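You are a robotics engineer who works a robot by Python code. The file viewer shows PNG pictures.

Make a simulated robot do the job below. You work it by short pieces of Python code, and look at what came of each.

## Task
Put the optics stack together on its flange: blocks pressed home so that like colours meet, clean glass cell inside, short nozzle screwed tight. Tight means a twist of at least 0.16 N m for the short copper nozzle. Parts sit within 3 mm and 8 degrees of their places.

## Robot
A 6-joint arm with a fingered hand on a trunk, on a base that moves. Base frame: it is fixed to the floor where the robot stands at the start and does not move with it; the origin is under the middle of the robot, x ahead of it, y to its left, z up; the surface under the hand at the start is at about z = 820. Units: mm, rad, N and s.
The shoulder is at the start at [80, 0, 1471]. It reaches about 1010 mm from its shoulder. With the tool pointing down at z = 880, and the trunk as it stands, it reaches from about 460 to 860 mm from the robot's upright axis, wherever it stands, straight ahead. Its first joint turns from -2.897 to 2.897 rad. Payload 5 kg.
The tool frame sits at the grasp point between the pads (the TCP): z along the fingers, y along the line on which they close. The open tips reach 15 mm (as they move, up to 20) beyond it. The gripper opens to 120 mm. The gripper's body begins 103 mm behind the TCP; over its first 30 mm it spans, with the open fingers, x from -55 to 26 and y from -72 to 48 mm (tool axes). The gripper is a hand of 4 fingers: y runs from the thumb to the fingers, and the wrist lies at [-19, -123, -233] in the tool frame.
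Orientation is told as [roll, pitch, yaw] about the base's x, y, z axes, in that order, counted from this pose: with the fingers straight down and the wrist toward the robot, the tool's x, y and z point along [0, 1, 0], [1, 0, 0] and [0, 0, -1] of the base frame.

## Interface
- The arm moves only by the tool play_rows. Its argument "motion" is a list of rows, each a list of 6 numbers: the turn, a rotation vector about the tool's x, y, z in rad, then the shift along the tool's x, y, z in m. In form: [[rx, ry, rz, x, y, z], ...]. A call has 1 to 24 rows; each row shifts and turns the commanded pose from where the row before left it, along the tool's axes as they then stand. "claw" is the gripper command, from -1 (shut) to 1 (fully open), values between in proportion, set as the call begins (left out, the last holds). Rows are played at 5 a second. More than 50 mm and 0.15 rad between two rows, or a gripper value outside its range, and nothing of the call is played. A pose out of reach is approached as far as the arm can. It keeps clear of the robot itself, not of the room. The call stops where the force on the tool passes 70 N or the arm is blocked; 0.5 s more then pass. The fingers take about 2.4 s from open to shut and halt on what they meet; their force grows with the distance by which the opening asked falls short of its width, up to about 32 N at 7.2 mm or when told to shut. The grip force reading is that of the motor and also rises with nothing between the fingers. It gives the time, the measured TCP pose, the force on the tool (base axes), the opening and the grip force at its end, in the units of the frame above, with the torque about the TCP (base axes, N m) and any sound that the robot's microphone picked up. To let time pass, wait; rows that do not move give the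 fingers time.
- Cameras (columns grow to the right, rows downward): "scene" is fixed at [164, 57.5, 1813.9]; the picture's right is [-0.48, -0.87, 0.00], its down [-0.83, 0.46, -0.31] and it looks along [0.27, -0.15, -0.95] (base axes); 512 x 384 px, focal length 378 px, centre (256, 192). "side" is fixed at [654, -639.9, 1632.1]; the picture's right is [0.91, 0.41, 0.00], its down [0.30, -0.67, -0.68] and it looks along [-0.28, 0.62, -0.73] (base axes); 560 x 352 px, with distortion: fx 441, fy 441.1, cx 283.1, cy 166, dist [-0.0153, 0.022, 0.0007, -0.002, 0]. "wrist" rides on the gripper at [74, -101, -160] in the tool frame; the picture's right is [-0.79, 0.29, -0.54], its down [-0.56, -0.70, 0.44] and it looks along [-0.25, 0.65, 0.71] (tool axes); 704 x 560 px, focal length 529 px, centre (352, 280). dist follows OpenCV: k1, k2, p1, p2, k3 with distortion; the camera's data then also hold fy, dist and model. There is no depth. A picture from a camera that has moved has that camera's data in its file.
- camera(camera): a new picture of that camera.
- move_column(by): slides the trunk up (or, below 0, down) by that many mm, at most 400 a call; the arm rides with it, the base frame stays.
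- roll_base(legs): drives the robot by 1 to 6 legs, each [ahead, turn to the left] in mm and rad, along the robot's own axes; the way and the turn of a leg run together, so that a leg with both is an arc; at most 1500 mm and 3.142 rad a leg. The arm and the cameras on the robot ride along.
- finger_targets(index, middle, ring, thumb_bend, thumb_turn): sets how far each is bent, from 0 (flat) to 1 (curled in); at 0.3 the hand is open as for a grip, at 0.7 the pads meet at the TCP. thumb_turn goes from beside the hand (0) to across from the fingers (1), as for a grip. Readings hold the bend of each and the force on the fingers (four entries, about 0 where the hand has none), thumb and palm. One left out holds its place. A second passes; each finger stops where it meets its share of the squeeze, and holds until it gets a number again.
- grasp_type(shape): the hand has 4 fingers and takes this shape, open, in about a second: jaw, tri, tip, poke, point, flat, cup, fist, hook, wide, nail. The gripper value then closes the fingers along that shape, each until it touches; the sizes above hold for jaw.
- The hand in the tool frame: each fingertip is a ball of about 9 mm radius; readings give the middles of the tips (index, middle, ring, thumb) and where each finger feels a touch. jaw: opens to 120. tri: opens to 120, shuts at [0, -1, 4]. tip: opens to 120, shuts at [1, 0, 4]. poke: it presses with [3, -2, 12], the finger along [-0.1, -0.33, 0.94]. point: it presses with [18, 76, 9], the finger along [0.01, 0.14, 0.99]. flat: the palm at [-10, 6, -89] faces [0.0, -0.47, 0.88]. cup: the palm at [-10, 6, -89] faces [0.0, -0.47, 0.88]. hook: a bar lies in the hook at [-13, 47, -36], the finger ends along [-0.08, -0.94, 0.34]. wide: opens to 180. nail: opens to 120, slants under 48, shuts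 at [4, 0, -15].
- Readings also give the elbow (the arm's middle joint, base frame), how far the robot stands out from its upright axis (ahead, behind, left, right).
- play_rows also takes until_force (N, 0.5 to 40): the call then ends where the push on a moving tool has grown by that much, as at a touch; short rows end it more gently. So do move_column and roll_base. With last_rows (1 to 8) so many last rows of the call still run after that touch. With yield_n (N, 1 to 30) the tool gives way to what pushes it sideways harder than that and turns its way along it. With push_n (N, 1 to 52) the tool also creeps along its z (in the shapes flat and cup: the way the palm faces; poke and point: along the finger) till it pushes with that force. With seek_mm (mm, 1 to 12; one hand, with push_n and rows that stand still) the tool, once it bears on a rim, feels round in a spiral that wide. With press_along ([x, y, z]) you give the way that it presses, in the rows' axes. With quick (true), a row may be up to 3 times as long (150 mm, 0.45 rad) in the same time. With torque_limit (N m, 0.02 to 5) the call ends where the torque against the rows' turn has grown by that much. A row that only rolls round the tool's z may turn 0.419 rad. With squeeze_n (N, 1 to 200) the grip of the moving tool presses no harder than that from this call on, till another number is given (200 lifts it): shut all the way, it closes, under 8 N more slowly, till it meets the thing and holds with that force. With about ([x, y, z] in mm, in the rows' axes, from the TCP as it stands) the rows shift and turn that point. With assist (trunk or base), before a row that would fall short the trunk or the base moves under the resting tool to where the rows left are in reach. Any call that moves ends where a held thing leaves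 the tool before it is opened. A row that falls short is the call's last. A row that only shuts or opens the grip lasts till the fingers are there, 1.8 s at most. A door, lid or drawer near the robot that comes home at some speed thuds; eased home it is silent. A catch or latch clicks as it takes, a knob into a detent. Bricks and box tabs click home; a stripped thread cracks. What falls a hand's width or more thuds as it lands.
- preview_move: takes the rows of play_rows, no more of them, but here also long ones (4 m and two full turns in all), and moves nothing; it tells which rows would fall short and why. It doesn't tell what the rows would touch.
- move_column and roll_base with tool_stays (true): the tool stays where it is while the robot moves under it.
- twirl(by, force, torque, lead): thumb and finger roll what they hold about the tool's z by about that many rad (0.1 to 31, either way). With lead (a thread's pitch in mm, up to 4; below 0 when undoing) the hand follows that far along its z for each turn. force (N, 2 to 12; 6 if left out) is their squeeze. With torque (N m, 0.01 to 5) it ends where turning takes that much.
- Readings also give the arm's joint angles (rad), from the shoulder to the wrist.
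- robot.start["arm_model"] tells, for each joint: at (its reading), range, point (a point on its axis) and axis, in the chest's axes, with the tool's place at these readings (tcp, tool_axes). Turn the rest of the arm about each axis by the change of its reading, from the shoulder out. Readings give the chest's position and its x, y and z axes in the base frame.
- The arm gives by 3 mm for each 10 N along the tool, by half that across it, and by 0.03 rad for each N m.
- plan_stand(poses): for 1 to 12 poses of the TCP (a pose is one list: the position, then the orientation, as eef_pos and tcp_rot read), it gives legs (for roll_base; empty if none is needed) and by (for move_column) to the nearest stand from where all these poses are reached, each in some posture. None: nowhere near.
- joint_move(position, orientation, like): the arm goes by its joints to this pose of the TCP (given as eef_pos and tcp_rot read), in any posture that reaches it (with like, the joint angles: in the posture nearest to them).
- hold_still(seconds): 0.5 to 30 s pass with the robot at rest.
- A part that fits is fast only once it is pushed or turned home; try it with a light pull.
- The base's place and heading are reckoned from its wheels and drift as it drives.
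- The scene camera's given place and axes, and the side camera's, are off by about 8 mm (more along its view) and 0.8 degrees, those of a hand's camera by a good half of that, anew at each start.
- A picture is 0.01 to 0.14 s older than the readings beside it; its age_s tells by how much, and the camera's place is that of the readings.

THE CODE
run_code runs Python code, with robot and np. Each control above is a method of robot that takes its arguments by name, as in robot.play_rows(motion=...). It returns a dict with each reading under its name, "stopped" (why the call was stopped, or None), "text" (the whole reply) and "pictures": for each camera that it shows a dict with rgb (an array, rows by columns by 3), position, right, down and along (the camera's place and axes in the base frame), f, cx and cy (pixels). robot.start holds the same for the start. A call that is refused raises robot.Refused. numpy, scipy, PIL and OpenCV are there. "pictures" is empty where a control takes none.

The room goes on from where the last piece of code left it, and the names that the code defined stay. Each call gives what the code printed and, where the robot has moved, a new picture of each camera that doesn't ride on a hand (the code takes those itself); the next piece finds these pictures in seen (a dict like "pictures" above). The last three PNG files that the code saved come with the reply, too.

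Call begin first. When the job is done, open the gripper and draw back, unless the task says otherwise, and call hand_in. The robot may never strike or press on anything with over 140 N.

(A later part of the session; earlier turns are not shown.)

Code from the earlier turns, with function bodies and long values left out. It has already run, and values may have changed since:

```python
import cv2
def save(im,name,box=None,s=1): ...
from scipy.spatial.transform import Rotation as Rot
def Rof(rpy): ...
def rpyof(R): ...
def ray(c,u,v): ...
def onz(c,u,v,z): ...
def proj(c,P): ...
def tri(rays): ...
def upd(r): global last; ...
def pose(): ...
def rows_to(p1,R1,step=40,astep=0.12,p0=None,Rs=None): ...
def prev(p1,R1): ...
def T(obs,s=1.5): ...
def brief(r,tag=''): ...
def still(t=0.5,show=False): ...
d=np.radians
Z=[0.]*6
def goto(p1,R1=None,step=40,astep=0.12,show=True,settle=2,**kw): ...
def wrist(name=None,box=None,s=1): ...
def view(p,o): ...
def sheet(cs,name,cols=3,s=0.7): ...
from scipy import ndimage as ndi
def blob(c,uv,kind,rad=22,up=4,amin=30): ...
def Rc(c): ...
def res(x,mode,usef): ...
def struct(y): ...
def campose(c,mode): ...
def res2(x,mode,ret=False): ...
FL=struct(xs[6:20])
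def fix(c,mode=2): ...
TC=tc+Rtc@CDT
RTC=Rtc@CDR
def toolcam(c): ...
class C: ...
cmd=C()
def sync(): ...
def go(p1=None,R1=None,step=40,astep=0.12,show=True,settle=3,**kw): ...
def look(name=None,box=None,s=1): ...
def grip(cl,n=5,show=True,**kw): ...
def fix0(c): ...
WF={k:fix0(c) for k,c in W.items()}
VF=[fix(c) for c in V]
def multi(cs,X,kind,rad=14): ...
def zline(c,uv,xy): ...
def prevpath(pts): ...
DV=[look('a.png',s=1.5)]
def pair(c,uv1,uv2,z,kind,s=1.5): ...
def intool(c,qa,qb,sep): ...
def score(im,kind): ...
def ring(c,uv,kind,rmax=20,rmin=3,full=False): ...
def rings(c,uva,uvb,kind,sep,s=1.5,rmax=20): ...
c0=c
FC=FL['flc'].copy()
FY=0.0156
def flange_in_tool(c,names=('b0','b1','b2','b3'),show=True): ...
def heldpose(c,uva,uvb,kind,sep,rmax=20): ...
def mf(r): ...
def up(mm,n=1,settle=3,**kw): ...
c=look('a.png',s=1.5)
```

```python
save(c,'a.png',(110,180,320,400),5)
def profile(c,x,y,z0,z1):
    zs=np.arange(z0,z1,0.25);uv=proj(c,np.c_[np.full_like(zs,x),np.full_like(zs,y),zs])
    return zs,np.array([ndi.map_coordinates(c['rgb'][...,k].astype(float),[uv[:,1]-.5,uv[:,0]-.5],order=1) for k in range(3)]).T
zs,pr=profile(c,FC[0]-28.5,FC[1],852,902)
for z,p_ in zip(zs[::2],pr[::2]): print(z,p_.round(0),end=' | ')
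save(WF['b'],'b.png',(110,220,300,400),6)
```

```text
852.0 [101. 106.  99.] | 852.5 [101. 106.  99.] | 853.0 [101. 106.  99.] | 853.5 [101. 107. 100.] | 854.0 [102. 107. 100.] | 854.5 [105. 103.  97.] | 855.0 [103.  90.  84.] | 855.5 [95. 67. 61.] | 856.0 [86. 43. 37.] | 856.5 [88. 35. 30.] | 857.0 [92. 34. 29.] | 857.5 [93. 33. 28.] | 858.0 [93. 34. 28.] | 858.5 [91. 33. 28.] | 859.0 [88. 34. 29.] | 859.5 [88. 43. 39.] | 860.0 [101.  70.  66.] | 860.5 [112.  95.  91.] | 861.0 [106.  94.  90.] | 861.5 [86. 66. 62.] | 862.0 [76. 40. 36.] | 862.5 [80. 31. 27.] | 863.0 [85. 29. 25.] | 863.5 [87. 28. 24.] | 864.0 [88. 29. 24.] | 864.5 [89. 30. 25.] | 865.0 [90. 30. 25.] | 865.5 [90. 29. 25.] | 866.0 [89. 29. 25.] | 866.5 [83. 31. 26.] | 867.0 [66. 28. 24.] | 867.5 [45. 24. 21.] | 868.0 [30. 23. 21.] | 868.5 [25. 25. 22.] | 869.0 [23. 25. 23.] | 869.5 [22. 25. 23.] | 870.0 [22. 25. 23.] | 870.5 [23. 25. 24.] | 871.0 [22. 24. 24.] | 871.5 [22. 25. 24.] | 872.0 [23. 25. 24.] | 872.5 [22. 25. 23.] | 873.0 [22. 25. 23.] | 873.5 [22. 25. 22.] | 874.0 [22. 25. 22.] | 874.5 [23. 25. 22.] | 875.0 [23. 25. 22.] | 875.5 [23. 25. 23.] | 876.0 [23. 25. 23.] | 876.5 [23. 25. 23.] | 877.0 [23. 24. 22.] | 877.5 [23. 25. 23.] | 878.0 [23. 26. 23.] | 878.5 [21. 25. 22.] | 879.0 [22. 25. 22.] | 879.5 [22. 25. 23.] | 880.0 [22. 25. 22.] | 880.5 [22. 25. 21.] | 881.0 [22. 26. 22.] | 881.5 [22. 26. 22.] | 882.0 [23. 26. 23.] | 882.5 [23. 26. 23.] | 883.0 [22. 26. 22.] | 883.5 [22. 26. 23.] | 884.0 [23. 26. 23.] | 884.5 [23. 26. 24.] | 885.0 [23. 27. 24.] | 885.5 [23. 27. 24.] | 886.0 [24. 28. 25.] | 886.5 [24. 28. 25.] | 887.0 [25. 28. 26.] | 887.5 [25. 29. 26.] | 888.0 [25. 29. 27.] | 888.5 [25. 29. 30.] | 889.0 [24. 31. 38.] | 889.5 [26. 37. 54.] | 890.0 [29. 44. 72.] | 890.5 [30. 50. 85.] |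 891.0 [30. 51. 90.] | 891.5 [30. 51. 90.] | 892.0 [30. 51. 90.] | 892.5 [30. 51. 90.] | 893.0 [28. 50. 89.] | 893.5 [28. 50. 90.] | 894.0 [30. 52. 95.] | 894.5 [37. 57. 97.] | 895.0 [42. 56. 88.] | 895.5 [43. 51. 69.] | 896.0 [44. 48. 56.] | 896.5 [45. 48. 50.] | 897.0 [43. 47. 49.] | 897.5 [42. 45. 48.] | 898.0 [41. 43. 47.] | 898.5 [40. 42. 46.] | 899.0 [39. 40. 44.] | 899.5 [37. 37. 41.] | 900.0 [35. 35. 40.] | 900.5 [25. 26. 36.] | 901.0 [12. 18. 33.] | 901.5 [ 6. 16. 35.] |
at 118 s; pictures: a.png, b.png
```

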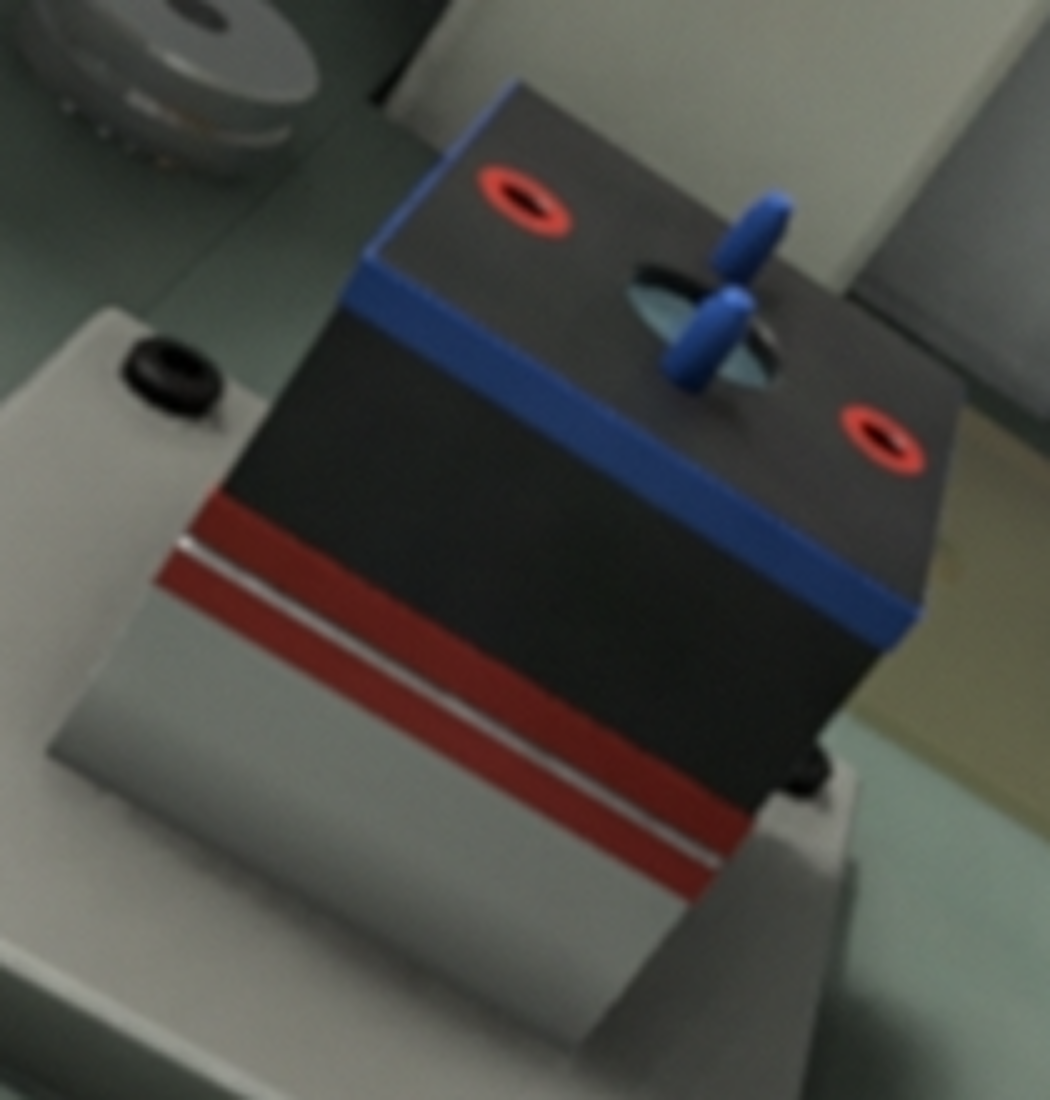

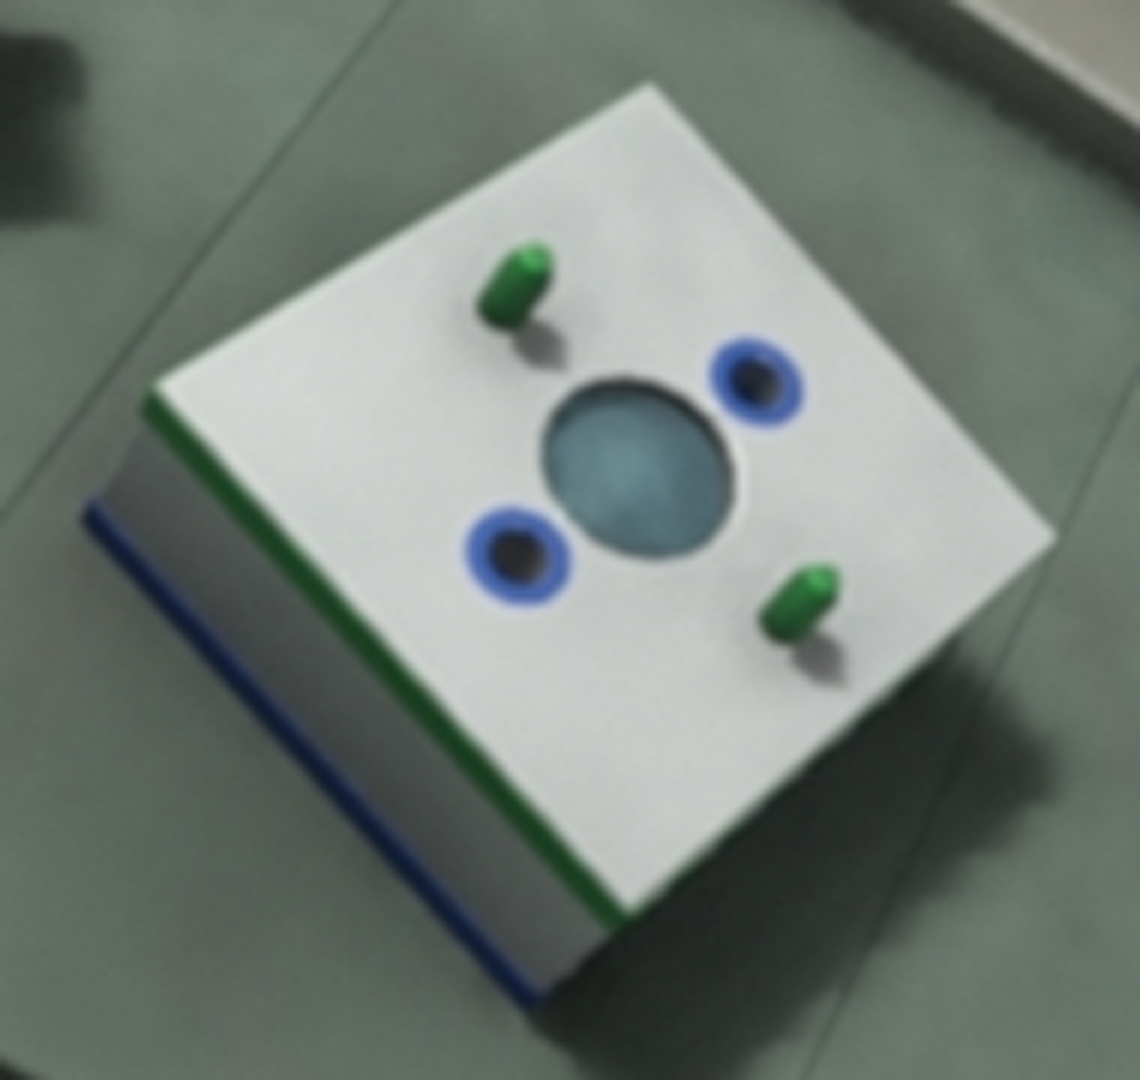

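```python
cside=c
def crop(c,X,h=60,s=5):
    u,v=proj(c,X).astype(int); im=np.pad(c['rgb'],((h,h),(h,h),(0,0)))[v:v+2*h,u:u+2*h]
    return cv2.resize(im,None,fx=s,fy=s,interpolation=cv2.INTER_CUBIC)
X=FC+[-28,0,-3]
sheet([crop(WF['b'],X),crop(VF[4],X),crop(VF[2],X),crop(VF[9],X),crop(c0,FC+[-28,28,0]),crop(cside,X)],'a.png',3,1)
def pnpcam(c):
    pt,Rt=flange_in_tool(c);o=dict(c);R=Rt@RTC;o.update(position=pt+Rt@TC,right=R[:,0],down=R[:,1],along=R[:,2]);return o
import matplotlib; matplotlib.use('Agg'); import matplotlib.pyplot as plt
fig,ax=plt.subplots(5,1,figsize=(10,12),sharex=True)
for a,cc in zip(ax,[WF['b'],VF[4],VF[2],VF[9],cside]):
    cc=pnpcam(cc)
    prs=[profile(cc,FC[0]-28.5-y*FY,FC[1]+y,850,872) for y in np.linspace(-12,12,9)]
    pr=np.mean([p[1] for p in prs],0)
    for k,col in enumerate('rgb'): a.plot(prs[0][0],pr[:,k],col)
    a.grid()
plt.savefig('b.png')
```

```text
Traceback (most recent call last):
  File "code33", line 10, in <module>
    import matplotlib; matplotlib.use('Agg'); import matplotlib.pyplot as plt
    ^^^^^^^^^^^^^^^^^
ModuleNotFoundError: No module named 'matplotlib'
at 118 s; pictures: a.png
```

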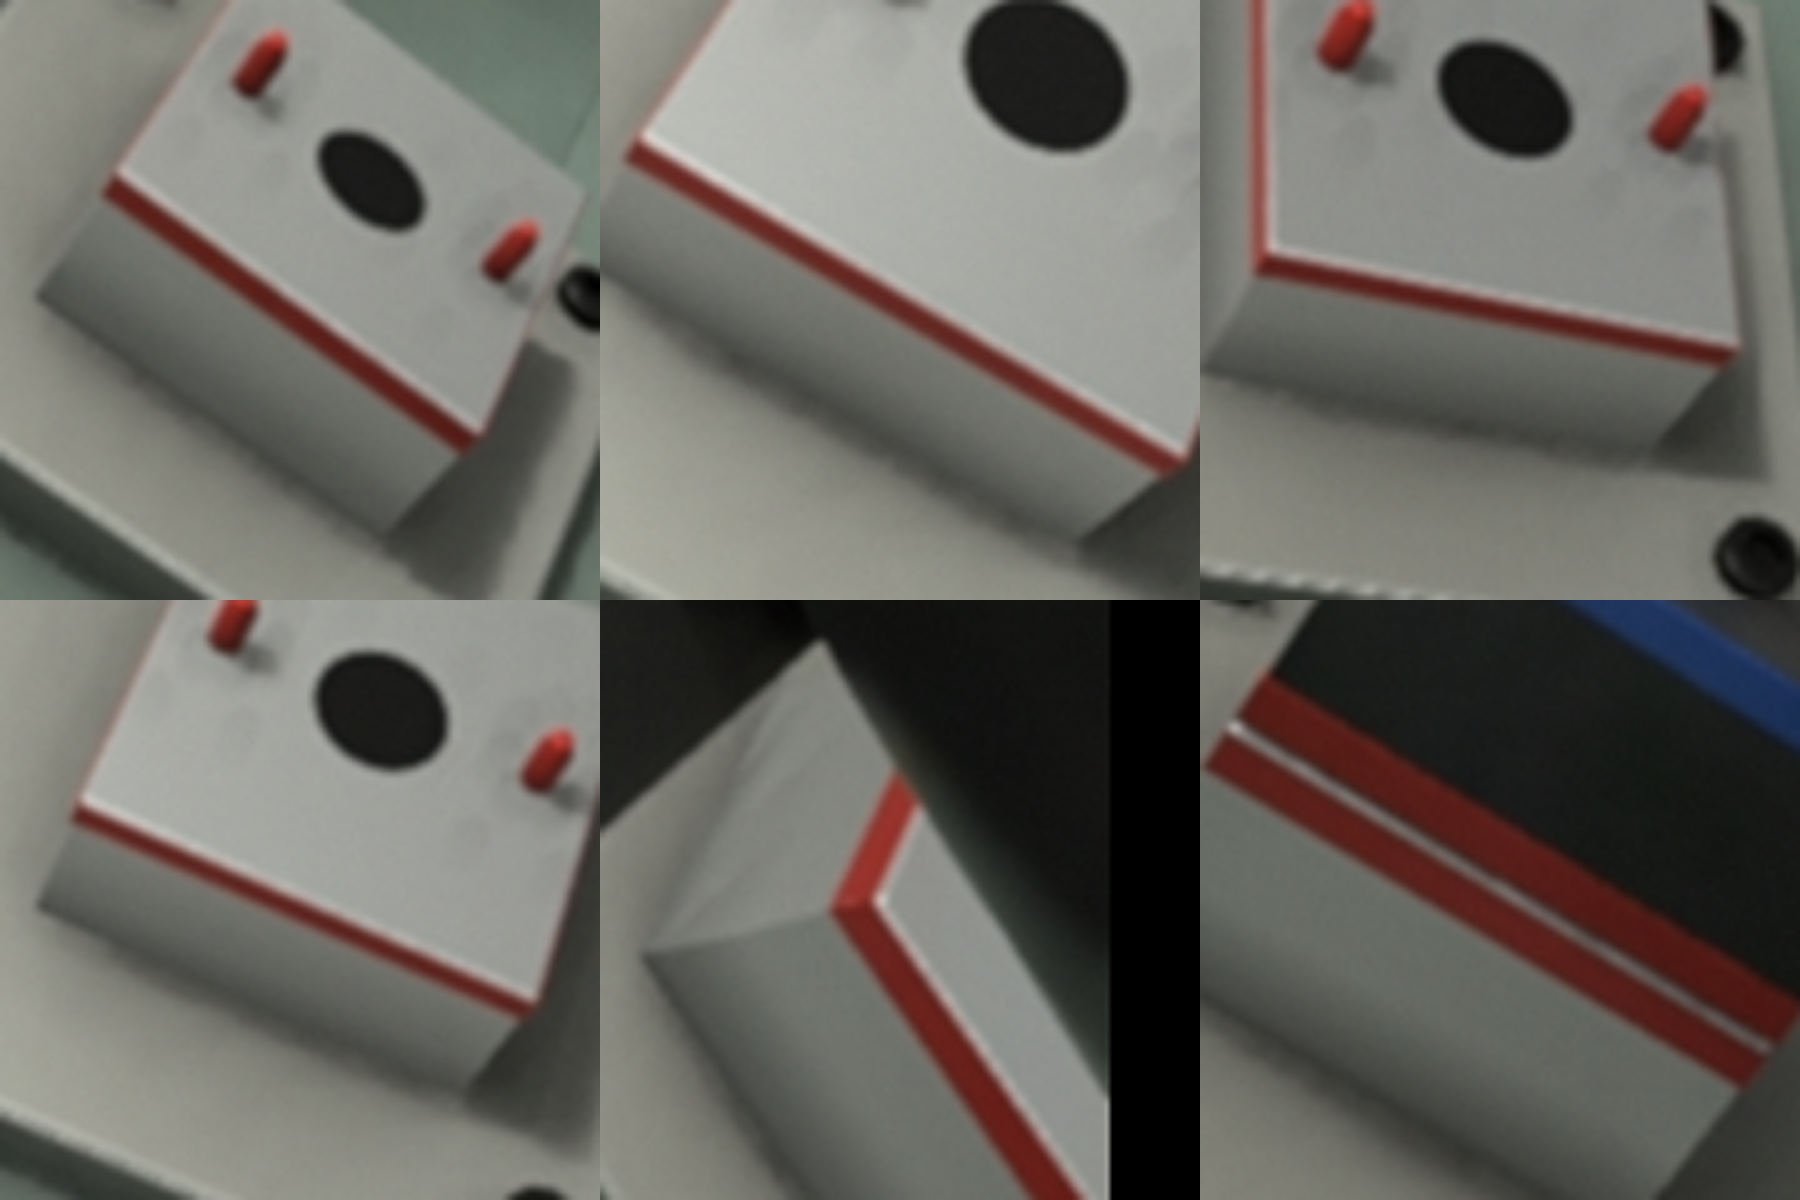

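```python
def T2(obs,s=1.5): return tri([ray(c,(u+0.5)/s,(v+0.5)/s) for c,u,v in obs])
print('stain',T2([(WF['c'],178,151),(WF['d'],283,247),(WF['e'],508,541),(DV[0],81,226),(DV[1],426,214),(c0,547,171)]))
cc=pnpcam(cside)
print(onz(cc,*ring(cc,np.array([321,330])/1.5,'red'),897.3),onz(cc,*ring(cc,np.array([429,401])/1.5,'red'),897.3))
go([490,-300,940],[0,0,0],step=20,astep=0.08)
yw=float(d(-18.5))
go([430,-260,915],[0,0,yw],step=25)
c=look('a.png',s=1.5)
WH=(FL['wh1']+FL['wh2'])/2
qa=ring(c,proj(c,FL['wh1']),'blue',16);qb=ring(c,proj(c,FL['wh2']),'blue',16)
a,b=onz(c,*qa,850.6),onz(c,*qb,850.6);print(a,b,np.linalg.norm(a-b),np.degrees(np.arctan2(*(a-b)[1::-1])),WH,np.linalg.norm(FL['wh1']-FL['wh2']))
```

```text
stain (array([574.63,  21.89, 822.99]), [0.47, 1.68, 1.59, 0.29, 0.66, 1.54])
bolts ['b0', 'b1', 'b2'] corr [ 1.79  0.05  0.41 -0.11  1.01 -1.07] res [-0.  -0.3  0.   0.  -0.   0.3] TCP [ 511.57 -309.4   904.32] rpy [   1.11 -500.07   -1.58]
[ 589.96 -231.52  897.3 ] [ 590.54 -273.17  897.3 ]
 t 120.0 pos [491.1, -299.1, 939.5] rot [0.004, 0.001, -0.001] F [0.5, 0.5, 0.0] T [0.02, -0.06, 0.0] gap 82.6 grip 0.0 ff [0.0, 0.0, 0.0, 0.1, 0.1, 0.1] stop: None
   >> mean force: [0.2, 0.29, -0.33]
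 t 121.9 pos [430.4, -259.1, 913.5] rot [0.0, -0.003, -0.32] F [-0.1, 0.1, -1.0] T [0.0, 0.03, 0.01] gap 82.6 grip 0.1 ff [0.1, 0.0, 0.0, 0.0, 0.0, 0.1] stop: None
   >> mean force: [-0.19, -0.1, 0.31]
[ 467.53 -248.29  850.6 ] [ 439.16 -238.71  850.6 ] 29.942729791758538 -18.65325419661068 [ 453.8  -243.82  850.61] 29.896272873776542
at 122 s; pictures: scene, side, a.png
```

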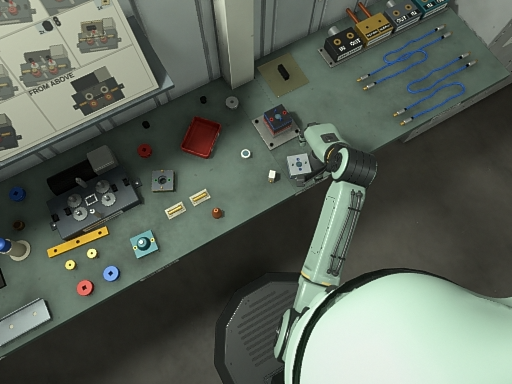

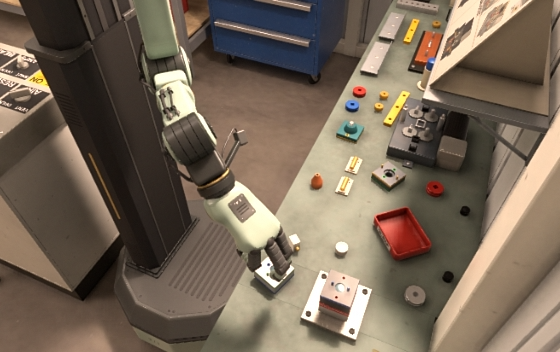

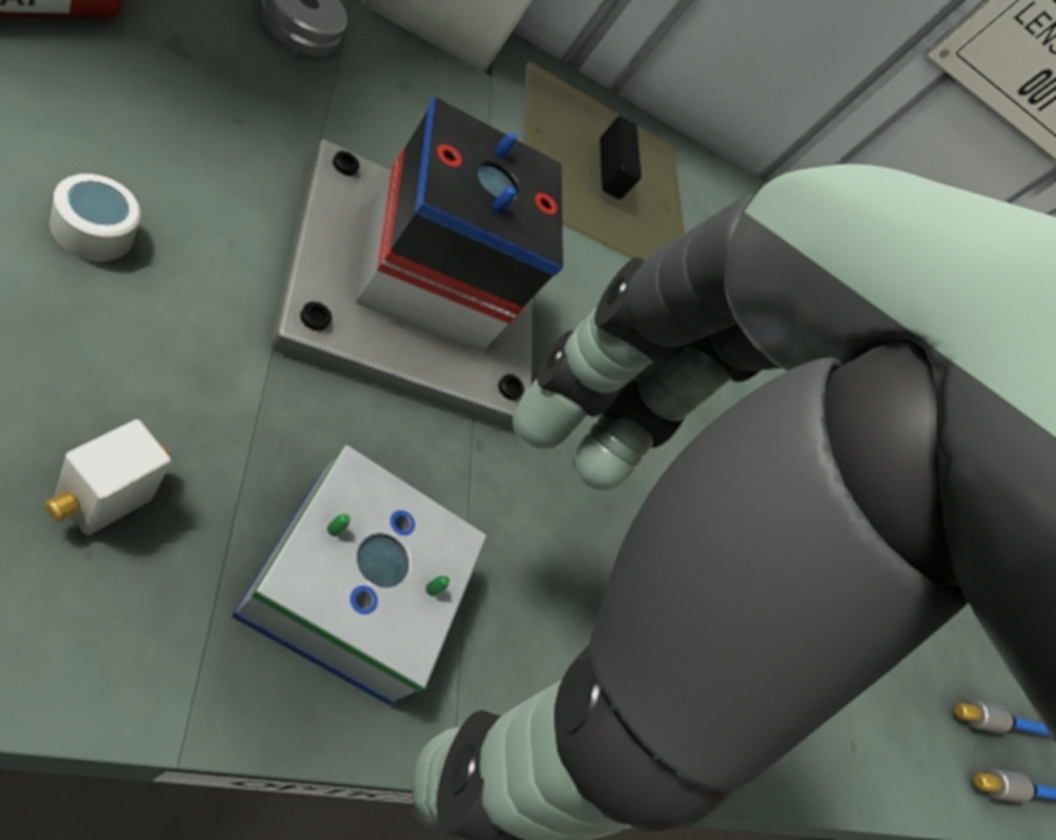

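```python
def track(c,ctr,ang,sep,kind,rmax=18):
    v=np.array([np.cos(ang),np.sin(ang),0])*sep/2
    A=ring(c,proj(c,ctr+v),kind,rmax,full=True);B=ring(c,proj(c,ctr-v),kind,rmax,full=True)
    print(A[0],np.round(A[1:2]),round(A[3],2),B[0],np.round(B[1:2]),round(B[3],2))
    return intool(c,A[0],B[0],sep)+(A[0],B[0])
yw=float(d(-18.65))
go([WH[0],WH[1],900],[0,0,yw],step=15)
go([WH[0],WH[1],875],step=10)
c=look('a.png',s=1.5)
mt,at,qa,qb=track(c,WH,yw,29.9,'blue')
```

```text
t 123.6 pos [454.4, -244.1, 899.4] rot [0.0, -0.003, -0.32] F [-0.4, 0.1, -0.5] T [-0.02, -0.03, 0.0] gap 82.6 grip 0.1 ff [0.0, 0.0, 0.0, 0.0, 0.0, 0.0] stop: None
   >> mean force: [0.18, 0.23, 0.02]
 t 124.9 pos [454.0, -244.2, 875.4] rot [0.0, 0.0, -0.327] F [0.7, 0.3, -0.2] T [0.0, -0.01, 0.02] gap 82.6 grip 0.0 ff [0.1, 0.0, 0.0, 0.0, 0.0, 0.0] stop: None
   >> mean force: [0.17, -0.23, -0.29]
[335.31 376.86] [[17. 21.]] 0.06 [312.08 439.55] [[20. 23.]] 0.05
in tool [-0.99 -0.27 24.16] ang 89.88
at 125 s; pictures: scene, side, a.png
```

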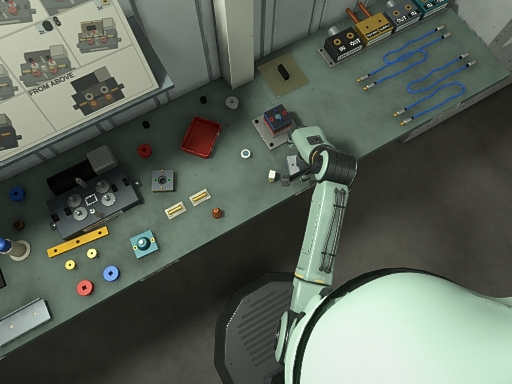

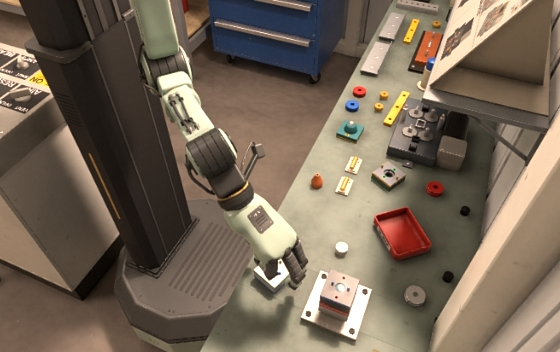

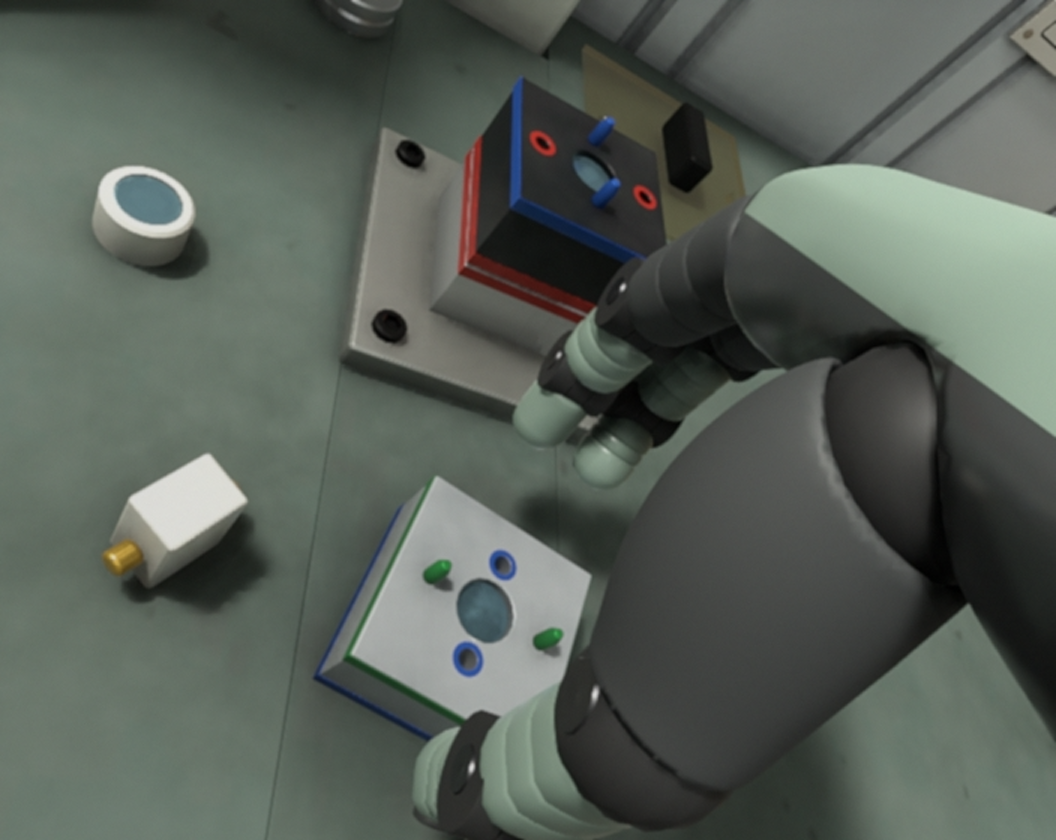

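```python
p=cmd.p+cmd.R@np.array([mt[0]-0.5,mt[1]-0.5,0])
go([p[0],p[1],843],step=8,until_force=4)
c=look('a.png',s=1.5)
mt,at,qa,qb=track(c,WH,yw,29.9,'blue')
if np.linalg.norm(mt[:2])<3:
    grip(0.0,n=3,show=False); r=grip(-1,n=6,squeeze_n=25)
    go(cmd.p+[0,0,25],step=8)
    c=look('b.png',(200,200,480,520),3.5); mt,at=rings(c,qa,qb,'blue',29.9,s=1)
```

```text
t 127.5 pos [452.9, -244.5, 841.6] rot [-0.001, 0.0, -0.327] F [0.4, 0.0, 0.2] T [-0.02, 0.01, 0.0] gap 82.6 grip 0.2 ff [0.1, 0.1, 0.0, 0.0, 0.0, 0.0] stop: None
   >> mean force: [0.15, 0.13, -0.4]
[376.18 347.55] [[18. 23.]] 0.07 [354.32 414.84] [[21. 26.]] 0.05
in tool [ 0.02  0.5  -7.93] ang 89.94
 t 131.6 pos [452.9, -244.5, 841.3] rot [0.001, 0.0, -0.327] F [0.1, 0.3, -0.3] T [0.0, 0.02, 0.02] gap 49.7 grip 24.8 ff [12.0, 11.8, 0.0, 0.1, 24.4, 0.0] stop: None
   >> mean force: [-0.07, -0.03, -0.24] | touch: [[12.2, 29.5, 4.1], [-11.2, 29.0, 3.7], -, [0.5, -28.6, 2.9]]
   tips [[12.5, 34.4, 5.1], [-10.4, 34.7, 4.2], [-32.4, -6.4, -78.0], [-0.3, -36.1, 2.0]]
 t 133.1 pos [453.3, -244.4, 868.1] rot [0.001, 0.0, -0.327] F [-0.9, 0.2, -2.1] T [0.01, -0.02, 0.03] gap 49.9 grip 24.9 ff [12.3, 11.7, 0.0, 0.1, 24.2, 0.0] stop: None
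   >> mean force: [-0.03, 0.26, -2.29] | touch: [[11.5, 28.2, 5.4], [-10.9, 29.0, 4.2], -, [0.6, -29.5, 3.0]]
[376.4  346.24] [[18. 23.]] 0.06 [355.09 413.62] [[21. 26.]] 0.06
in tool [ 0.05  1.   -8.04] ang 89.51
at 134 s; pictures: scene, side, a.png, b.png
```

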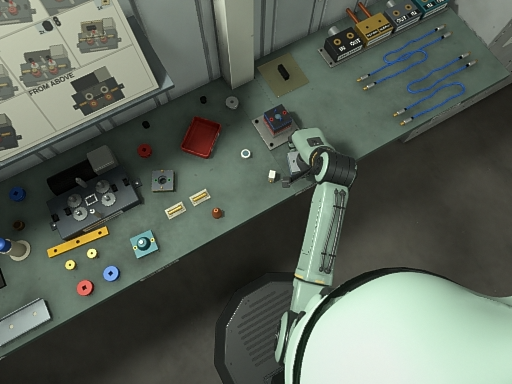

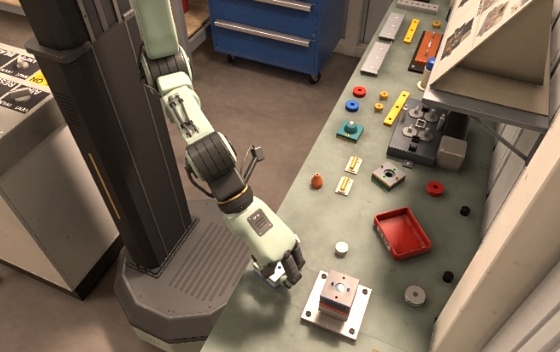

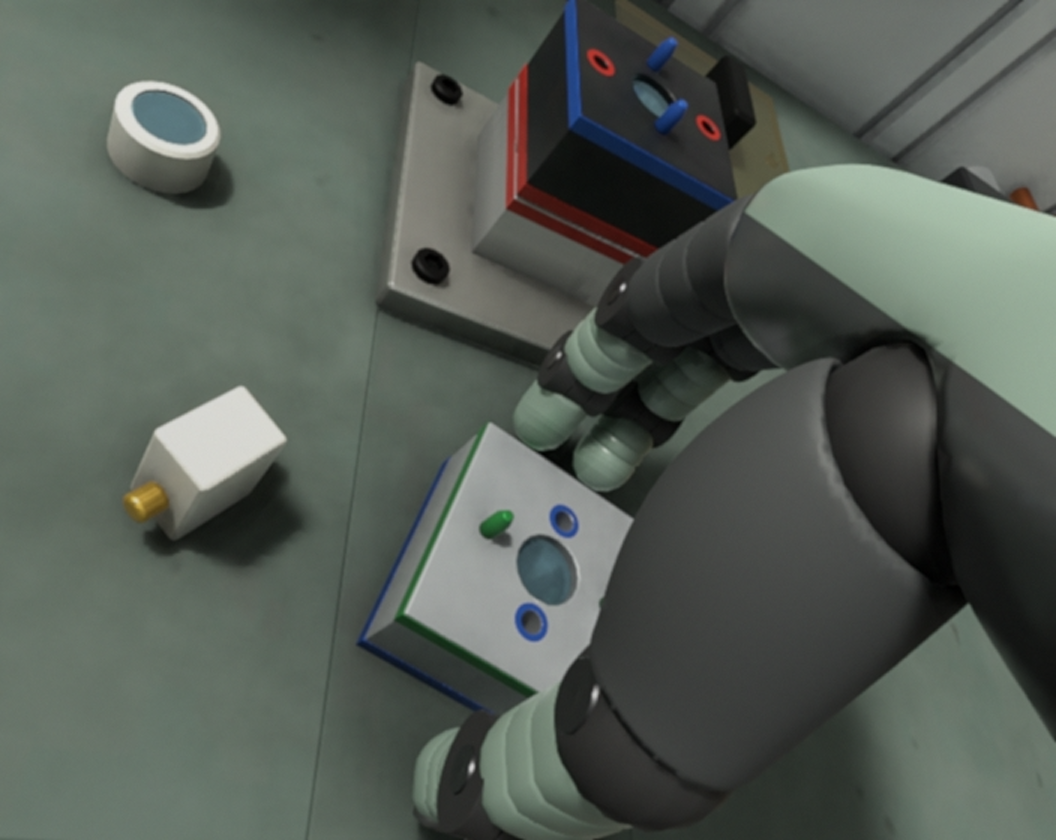

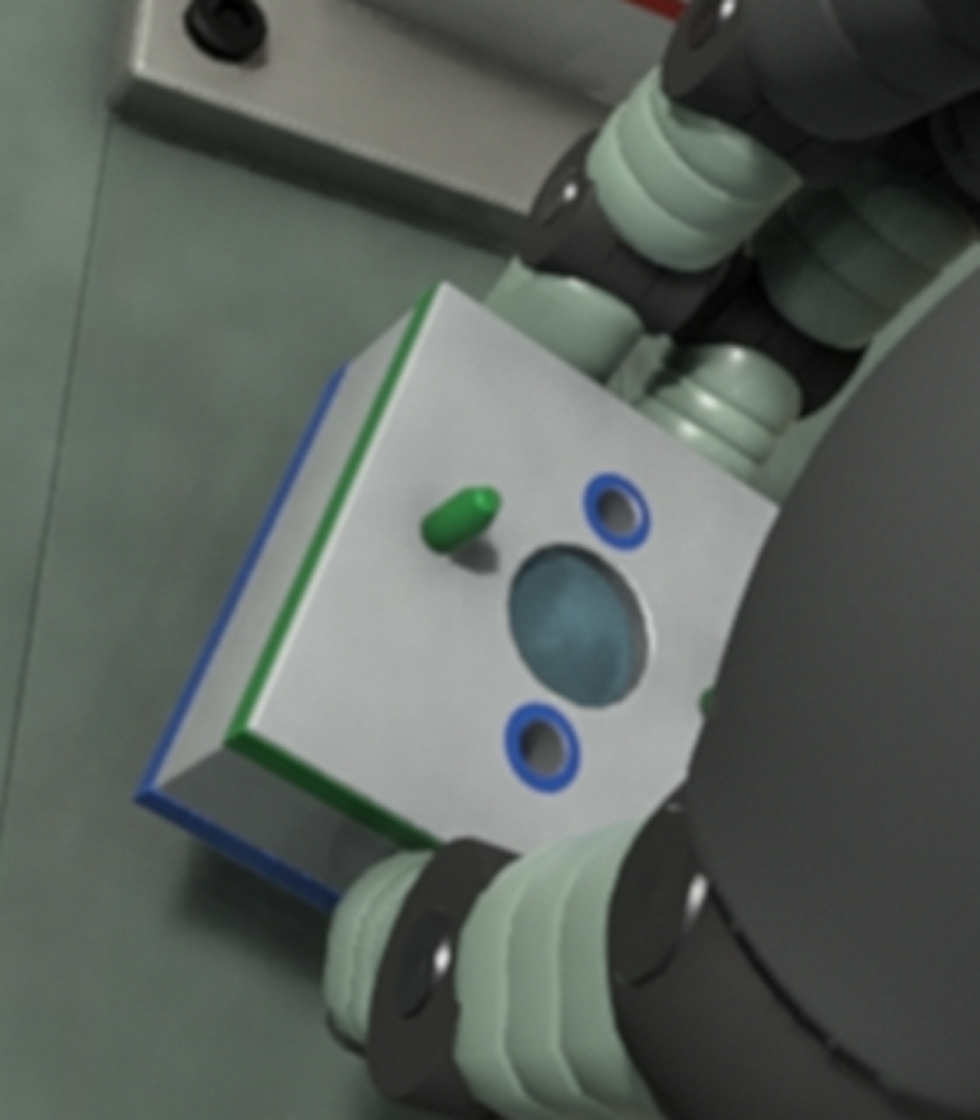

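```python
def align(c,qa,qb,kind,sep,want,rmax=20):
    mt,at=rings(c,qa,qb,kind,sep,s=1,rmax=rmax); pt,Rt=flange_in_tool(c)
    w=pt+Rt@mt; dv=Rt@np.array([np.cos(at),np.sin(at),0]);an=np.arctan2(dv[1],dv[0])
    ea=(an-want+np.pi/2)%np.pi-np.pi/2
    print('held top centre',w,'err xy',w[:2]-FC[:2],'err ang deg',np.degrees(ea).round(2))
    return w,ea
go([cmd.p[0],cmd.p[1],955],step=20)
Rp=Rof([0,0,float(d(0.4))]);p=FC-Rp@mt
go([p[0],p[1],955],Rp,step=25)
go([p[0],p[1],934],Rp,step=8)
c=look('a.png',s=1.5); w,ea=align(c,qa,qb,'blue',29.9,FY)
```

```text
t 135.3 pos [455.1, -243.7, 954.5] rot [0.001, 0.0, -0.327] F [-0.2, -0.5, -2.5] T [-0.02, 0.0, 0.01] gap 49.9 grip 24.6 ff [12.4, 11.4, 0.0, 0.1, 24.0, 0.1] stop: None
   >> mean force: [-0.07, -0.16, -2.1] | touch: [[11.2, 28.5, 5.3], [-11.2, 29.1, 4.9], -, [1.5, -29.4, 3.3]]
 t 137.4 pos [590.8, -252.9, 954.7] rot [0.004, -0.001, 0.009] F [0.0, 1.2, -2.6] T [0.03, 0.01, -0.04] gap 49.4 grip 25.1 ff [12.2, 12.2, 0.0, 0.0, 24.5, 0.0] stop: None
   >> mean force: [0.49, -0.14, -2.42] | touch: [[11.1, 28.4, 5.2], [-11.0, 28.6, 4.6], -, [0.3, -29.4, 2.2]]
 t 138.6 pos [590.1, -253.1, 932.3] rot [0.004, -0.001, 0.009] F [0.3, -0.6, -2.4] T [0.02, 0.0, 0.03] gap 49.4 grip 24.7 ff [12.2, 12.2, 0.1, 0.0, 24.5, 0.0] stop: None
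   >> mean force: [0.07, -0.13, -2.08] | touch: [[11.2, 27.8, 4.9], [-10.5, 29.0, 4.9], -, [0.3, -29.2, 2.5]]
[376.65 346.84] [[18. 23.]] 0.08 [354.94 413.98] [[21. 26.]] 0.06
in tool [-0.09  0.92 -7.92] ang 89.88
bolts ['b0', 'b2', 'b3'] corr [ 1.37 -2.19 -6.73  7.18 -2.54  9.26] res [-0.3  2.   3.2 -0.9 -3.1 -1.7] TCP [ 592.79 -252.91  925.61] rpy [10.24 -4.09 20.1 ]
held top centre [ 593.68 -253.06  933.53] err xy [ 1.68 -0.44] err ang deg 0.38
at 139 s; pictures: scene, side, a.png
```

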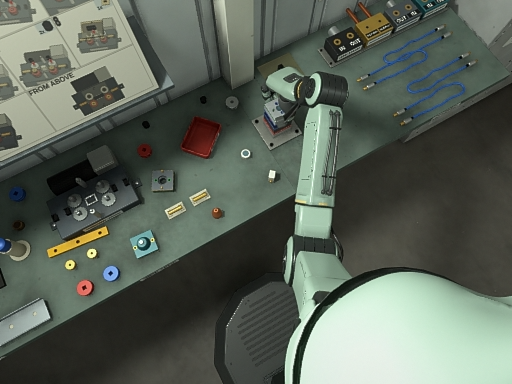

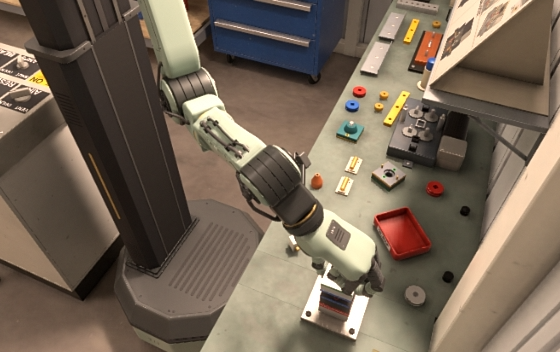

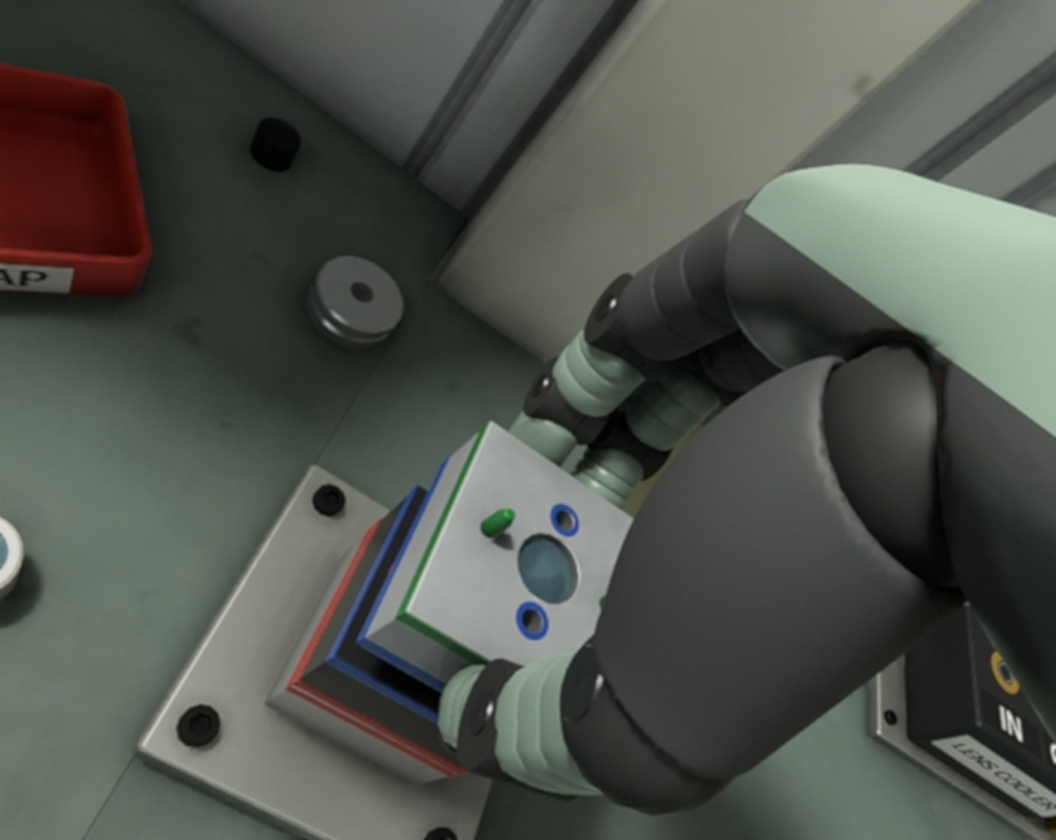

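```python
def align(c,qa,qb,kind,sep,want,rmax=20,names=('b0','b2')):
    mt,at=rings(c,qa,qb,kind,sep,s=1,rmax=rmax); pt,Rt=flange_in_tool(c,names)
    w=pt+Rt@mt; dv=Rt@np.array([np.cos(at),np.sin(at),0]);an=np.arctan2(dv[1],dv[0])
    ea=(an-want+np.pi/2)%np.pi-np.pi/2
    print('held top centre',w,'err xy',w[:2]-FC[:2],'err ang deg',np.degrees(ea).round(2))
    return w,ea
def correct(w,ea,z):
    go([cmd.p[0]-(w[0]-FC[0]),cmd.p[1]-(w[1]-FC[1]),z],Rot.from_rotvec([0,0,-ea]).as_matrix()@cmd.R,step=2)
w,ea=align(c,qa,qb,'blue',29.9,FY)
correct(w,ea,931)
c=look('a.png',(100,230,480,560),3); w,ea=align(c,qa,qb,'blue',29.9,FY)
```

```text
[376.65 346.84] [[18. 23.]] 0.08 [354.94 413.98] [[21. 26.]] 0.06
in tool [-0.09  0.92 -7.92] ang 89.88
bolts ['b0', 'b2'] corr [-0.15  0.54  0.2   0.24 -0.12 -0.7 ] res [-0.1 -0.   0.1  0. ] TCP [ 590.19 -252.33  932.77] rpy [ 3.34 -1.56 10.16]
held top centre [ 591.1  -252.44  940.7 ] err xy [-0.91  0.18] err ang deg -0.19
 t 140.2 pos [592.0, -252.7, 930.3] rot [0.004, -0.001, 0.009] F [0.1, 0.2, -2.3] T [0.01, 0.01, -0.02] gap 49.4 grip 25.3 ff [12.3, 12.2, 0.0, 0.0, 24.5, 0.0] stop: None
   >> mean force: [-0.14, -0.09, -2.18] | touch: [[10.8, 28.3, 5.0], [-10.8, 29.3, 5.0], -, [-0.1, -28.9, 2.8]]
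[376.65 346.85] [[18. 23.]] 0.08 [354.95 413.96] [[21. 26.]] 0.07
in tool [-0.12  0.97 -7.85] ang 89.89
bolts ['b0', 'b2'] corr [ 0.13  0.44 -0.07  0.2  -0.11 -0.58] res [-0.1 -0.   0.1  0. ] TCP [ 591.78 -252.21  930.18] rpy [ 3.94 -1.77  9.05]
held top centre [ 592.74 -252.35  938.03] err xy [0.73 0.27] err ang deg -0.26
at 141 s; pictures: scene, side, a.png
```

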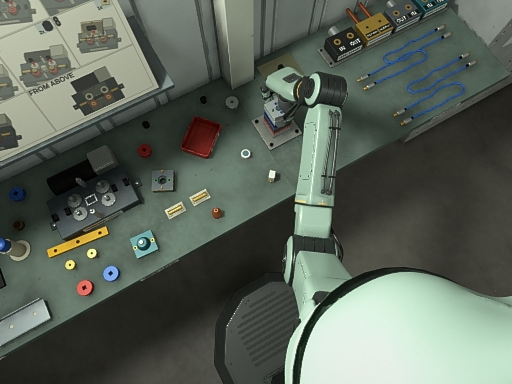

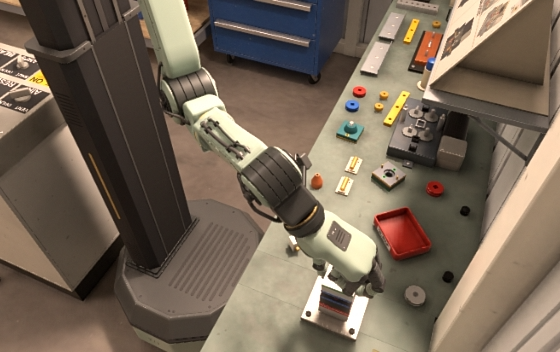

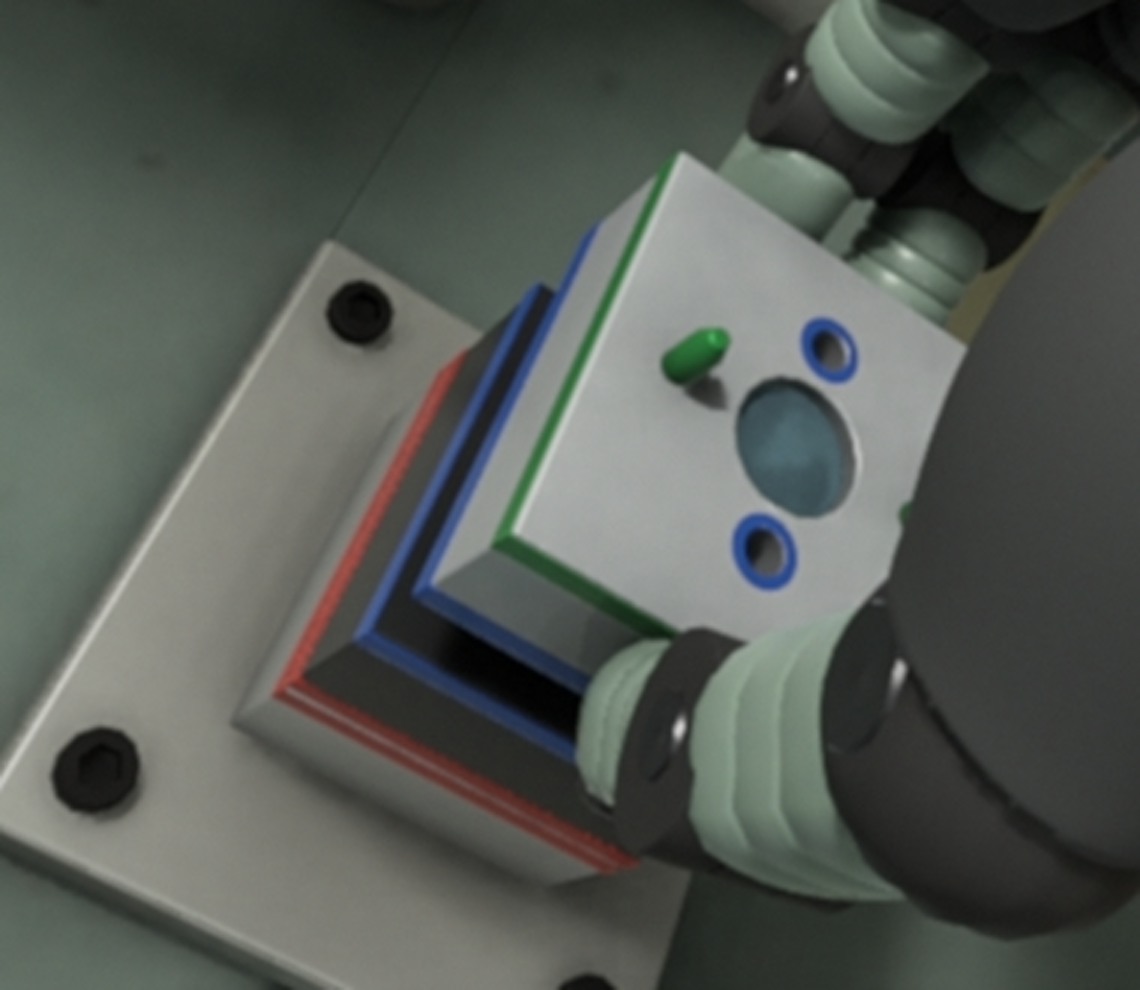

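```python
r=go([cmd.p[0]-0.4,cmd.p[1]-0.1,911],step=1.2,until_force=8,settle=0)
still(0.6,True)
c=look('a.png',(100,230,480,560),3); w,ea=align(c,qa,qb,'blue',29.9,FY)
```

```text
t 144.5 pos [591.7, -251.9, 916.6] rot [0.002, -0.002, 0.009] F [-1.0, -0.1, 0.1] T [-0.05, 0.0, -0.03] gap 48.9 grip 25.3 ff [12.6, 12.0, 0.0, 0.0, 25.5, 0.1] stop: stopped in row 16: the force on the tool changed by as much as was asked; the commanded pose now lies on the row's line, as far along as the tool got
   >> touch: [[11.1, 27.9, 4.3], [-11.4, 29.0, 5.3], -, [-0.1, -30.1, 2.4]] | heard: snap | stopped in row 16: the force on the tool changed by as much as was asked; the commanded pose now lies on the row's line, as far along as the tool got
still t 145.6 pos [591.7, -251.9, 916.6] rot [0.002, -0.002, 0.009] F [-0.7, 0.5, 1.1] T [0.0, -0.01, -0.02] gap 48.9 grip 24.7 ff [12.4, 11.9, 0.0, 0.1, 25.4, 0.0] stop: None
   >> mean force: [-0.73, 0.86, 0.27] | touch: [[10.9, 28.1, 4.9], [-11.2, 28.4, 5.7], -, [-0.3, -30.1, 2.7]]
[376.48 347.5 ] [[18. 23.]] 0.08 [355.01 415.01] [[21. 26.]] 0.07
in tool [-0.13  0.54 -8.  ] ang 89.63
bolts ['b0', 'b2'] corr [ 0.46  0.14 -0.3   0.07 -0.08 -0.12] res [-0. -0.  0.  0.] TCP [ 591.66 -252.11  916.65] rpy [ 1.92 -2.02  9.6 ]
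held top centre [ 592.19 -252.26  924.65] err xy [0.18 0.37] err ang deg 0.03
at 146 s; pictures: scene, side, a.png
```

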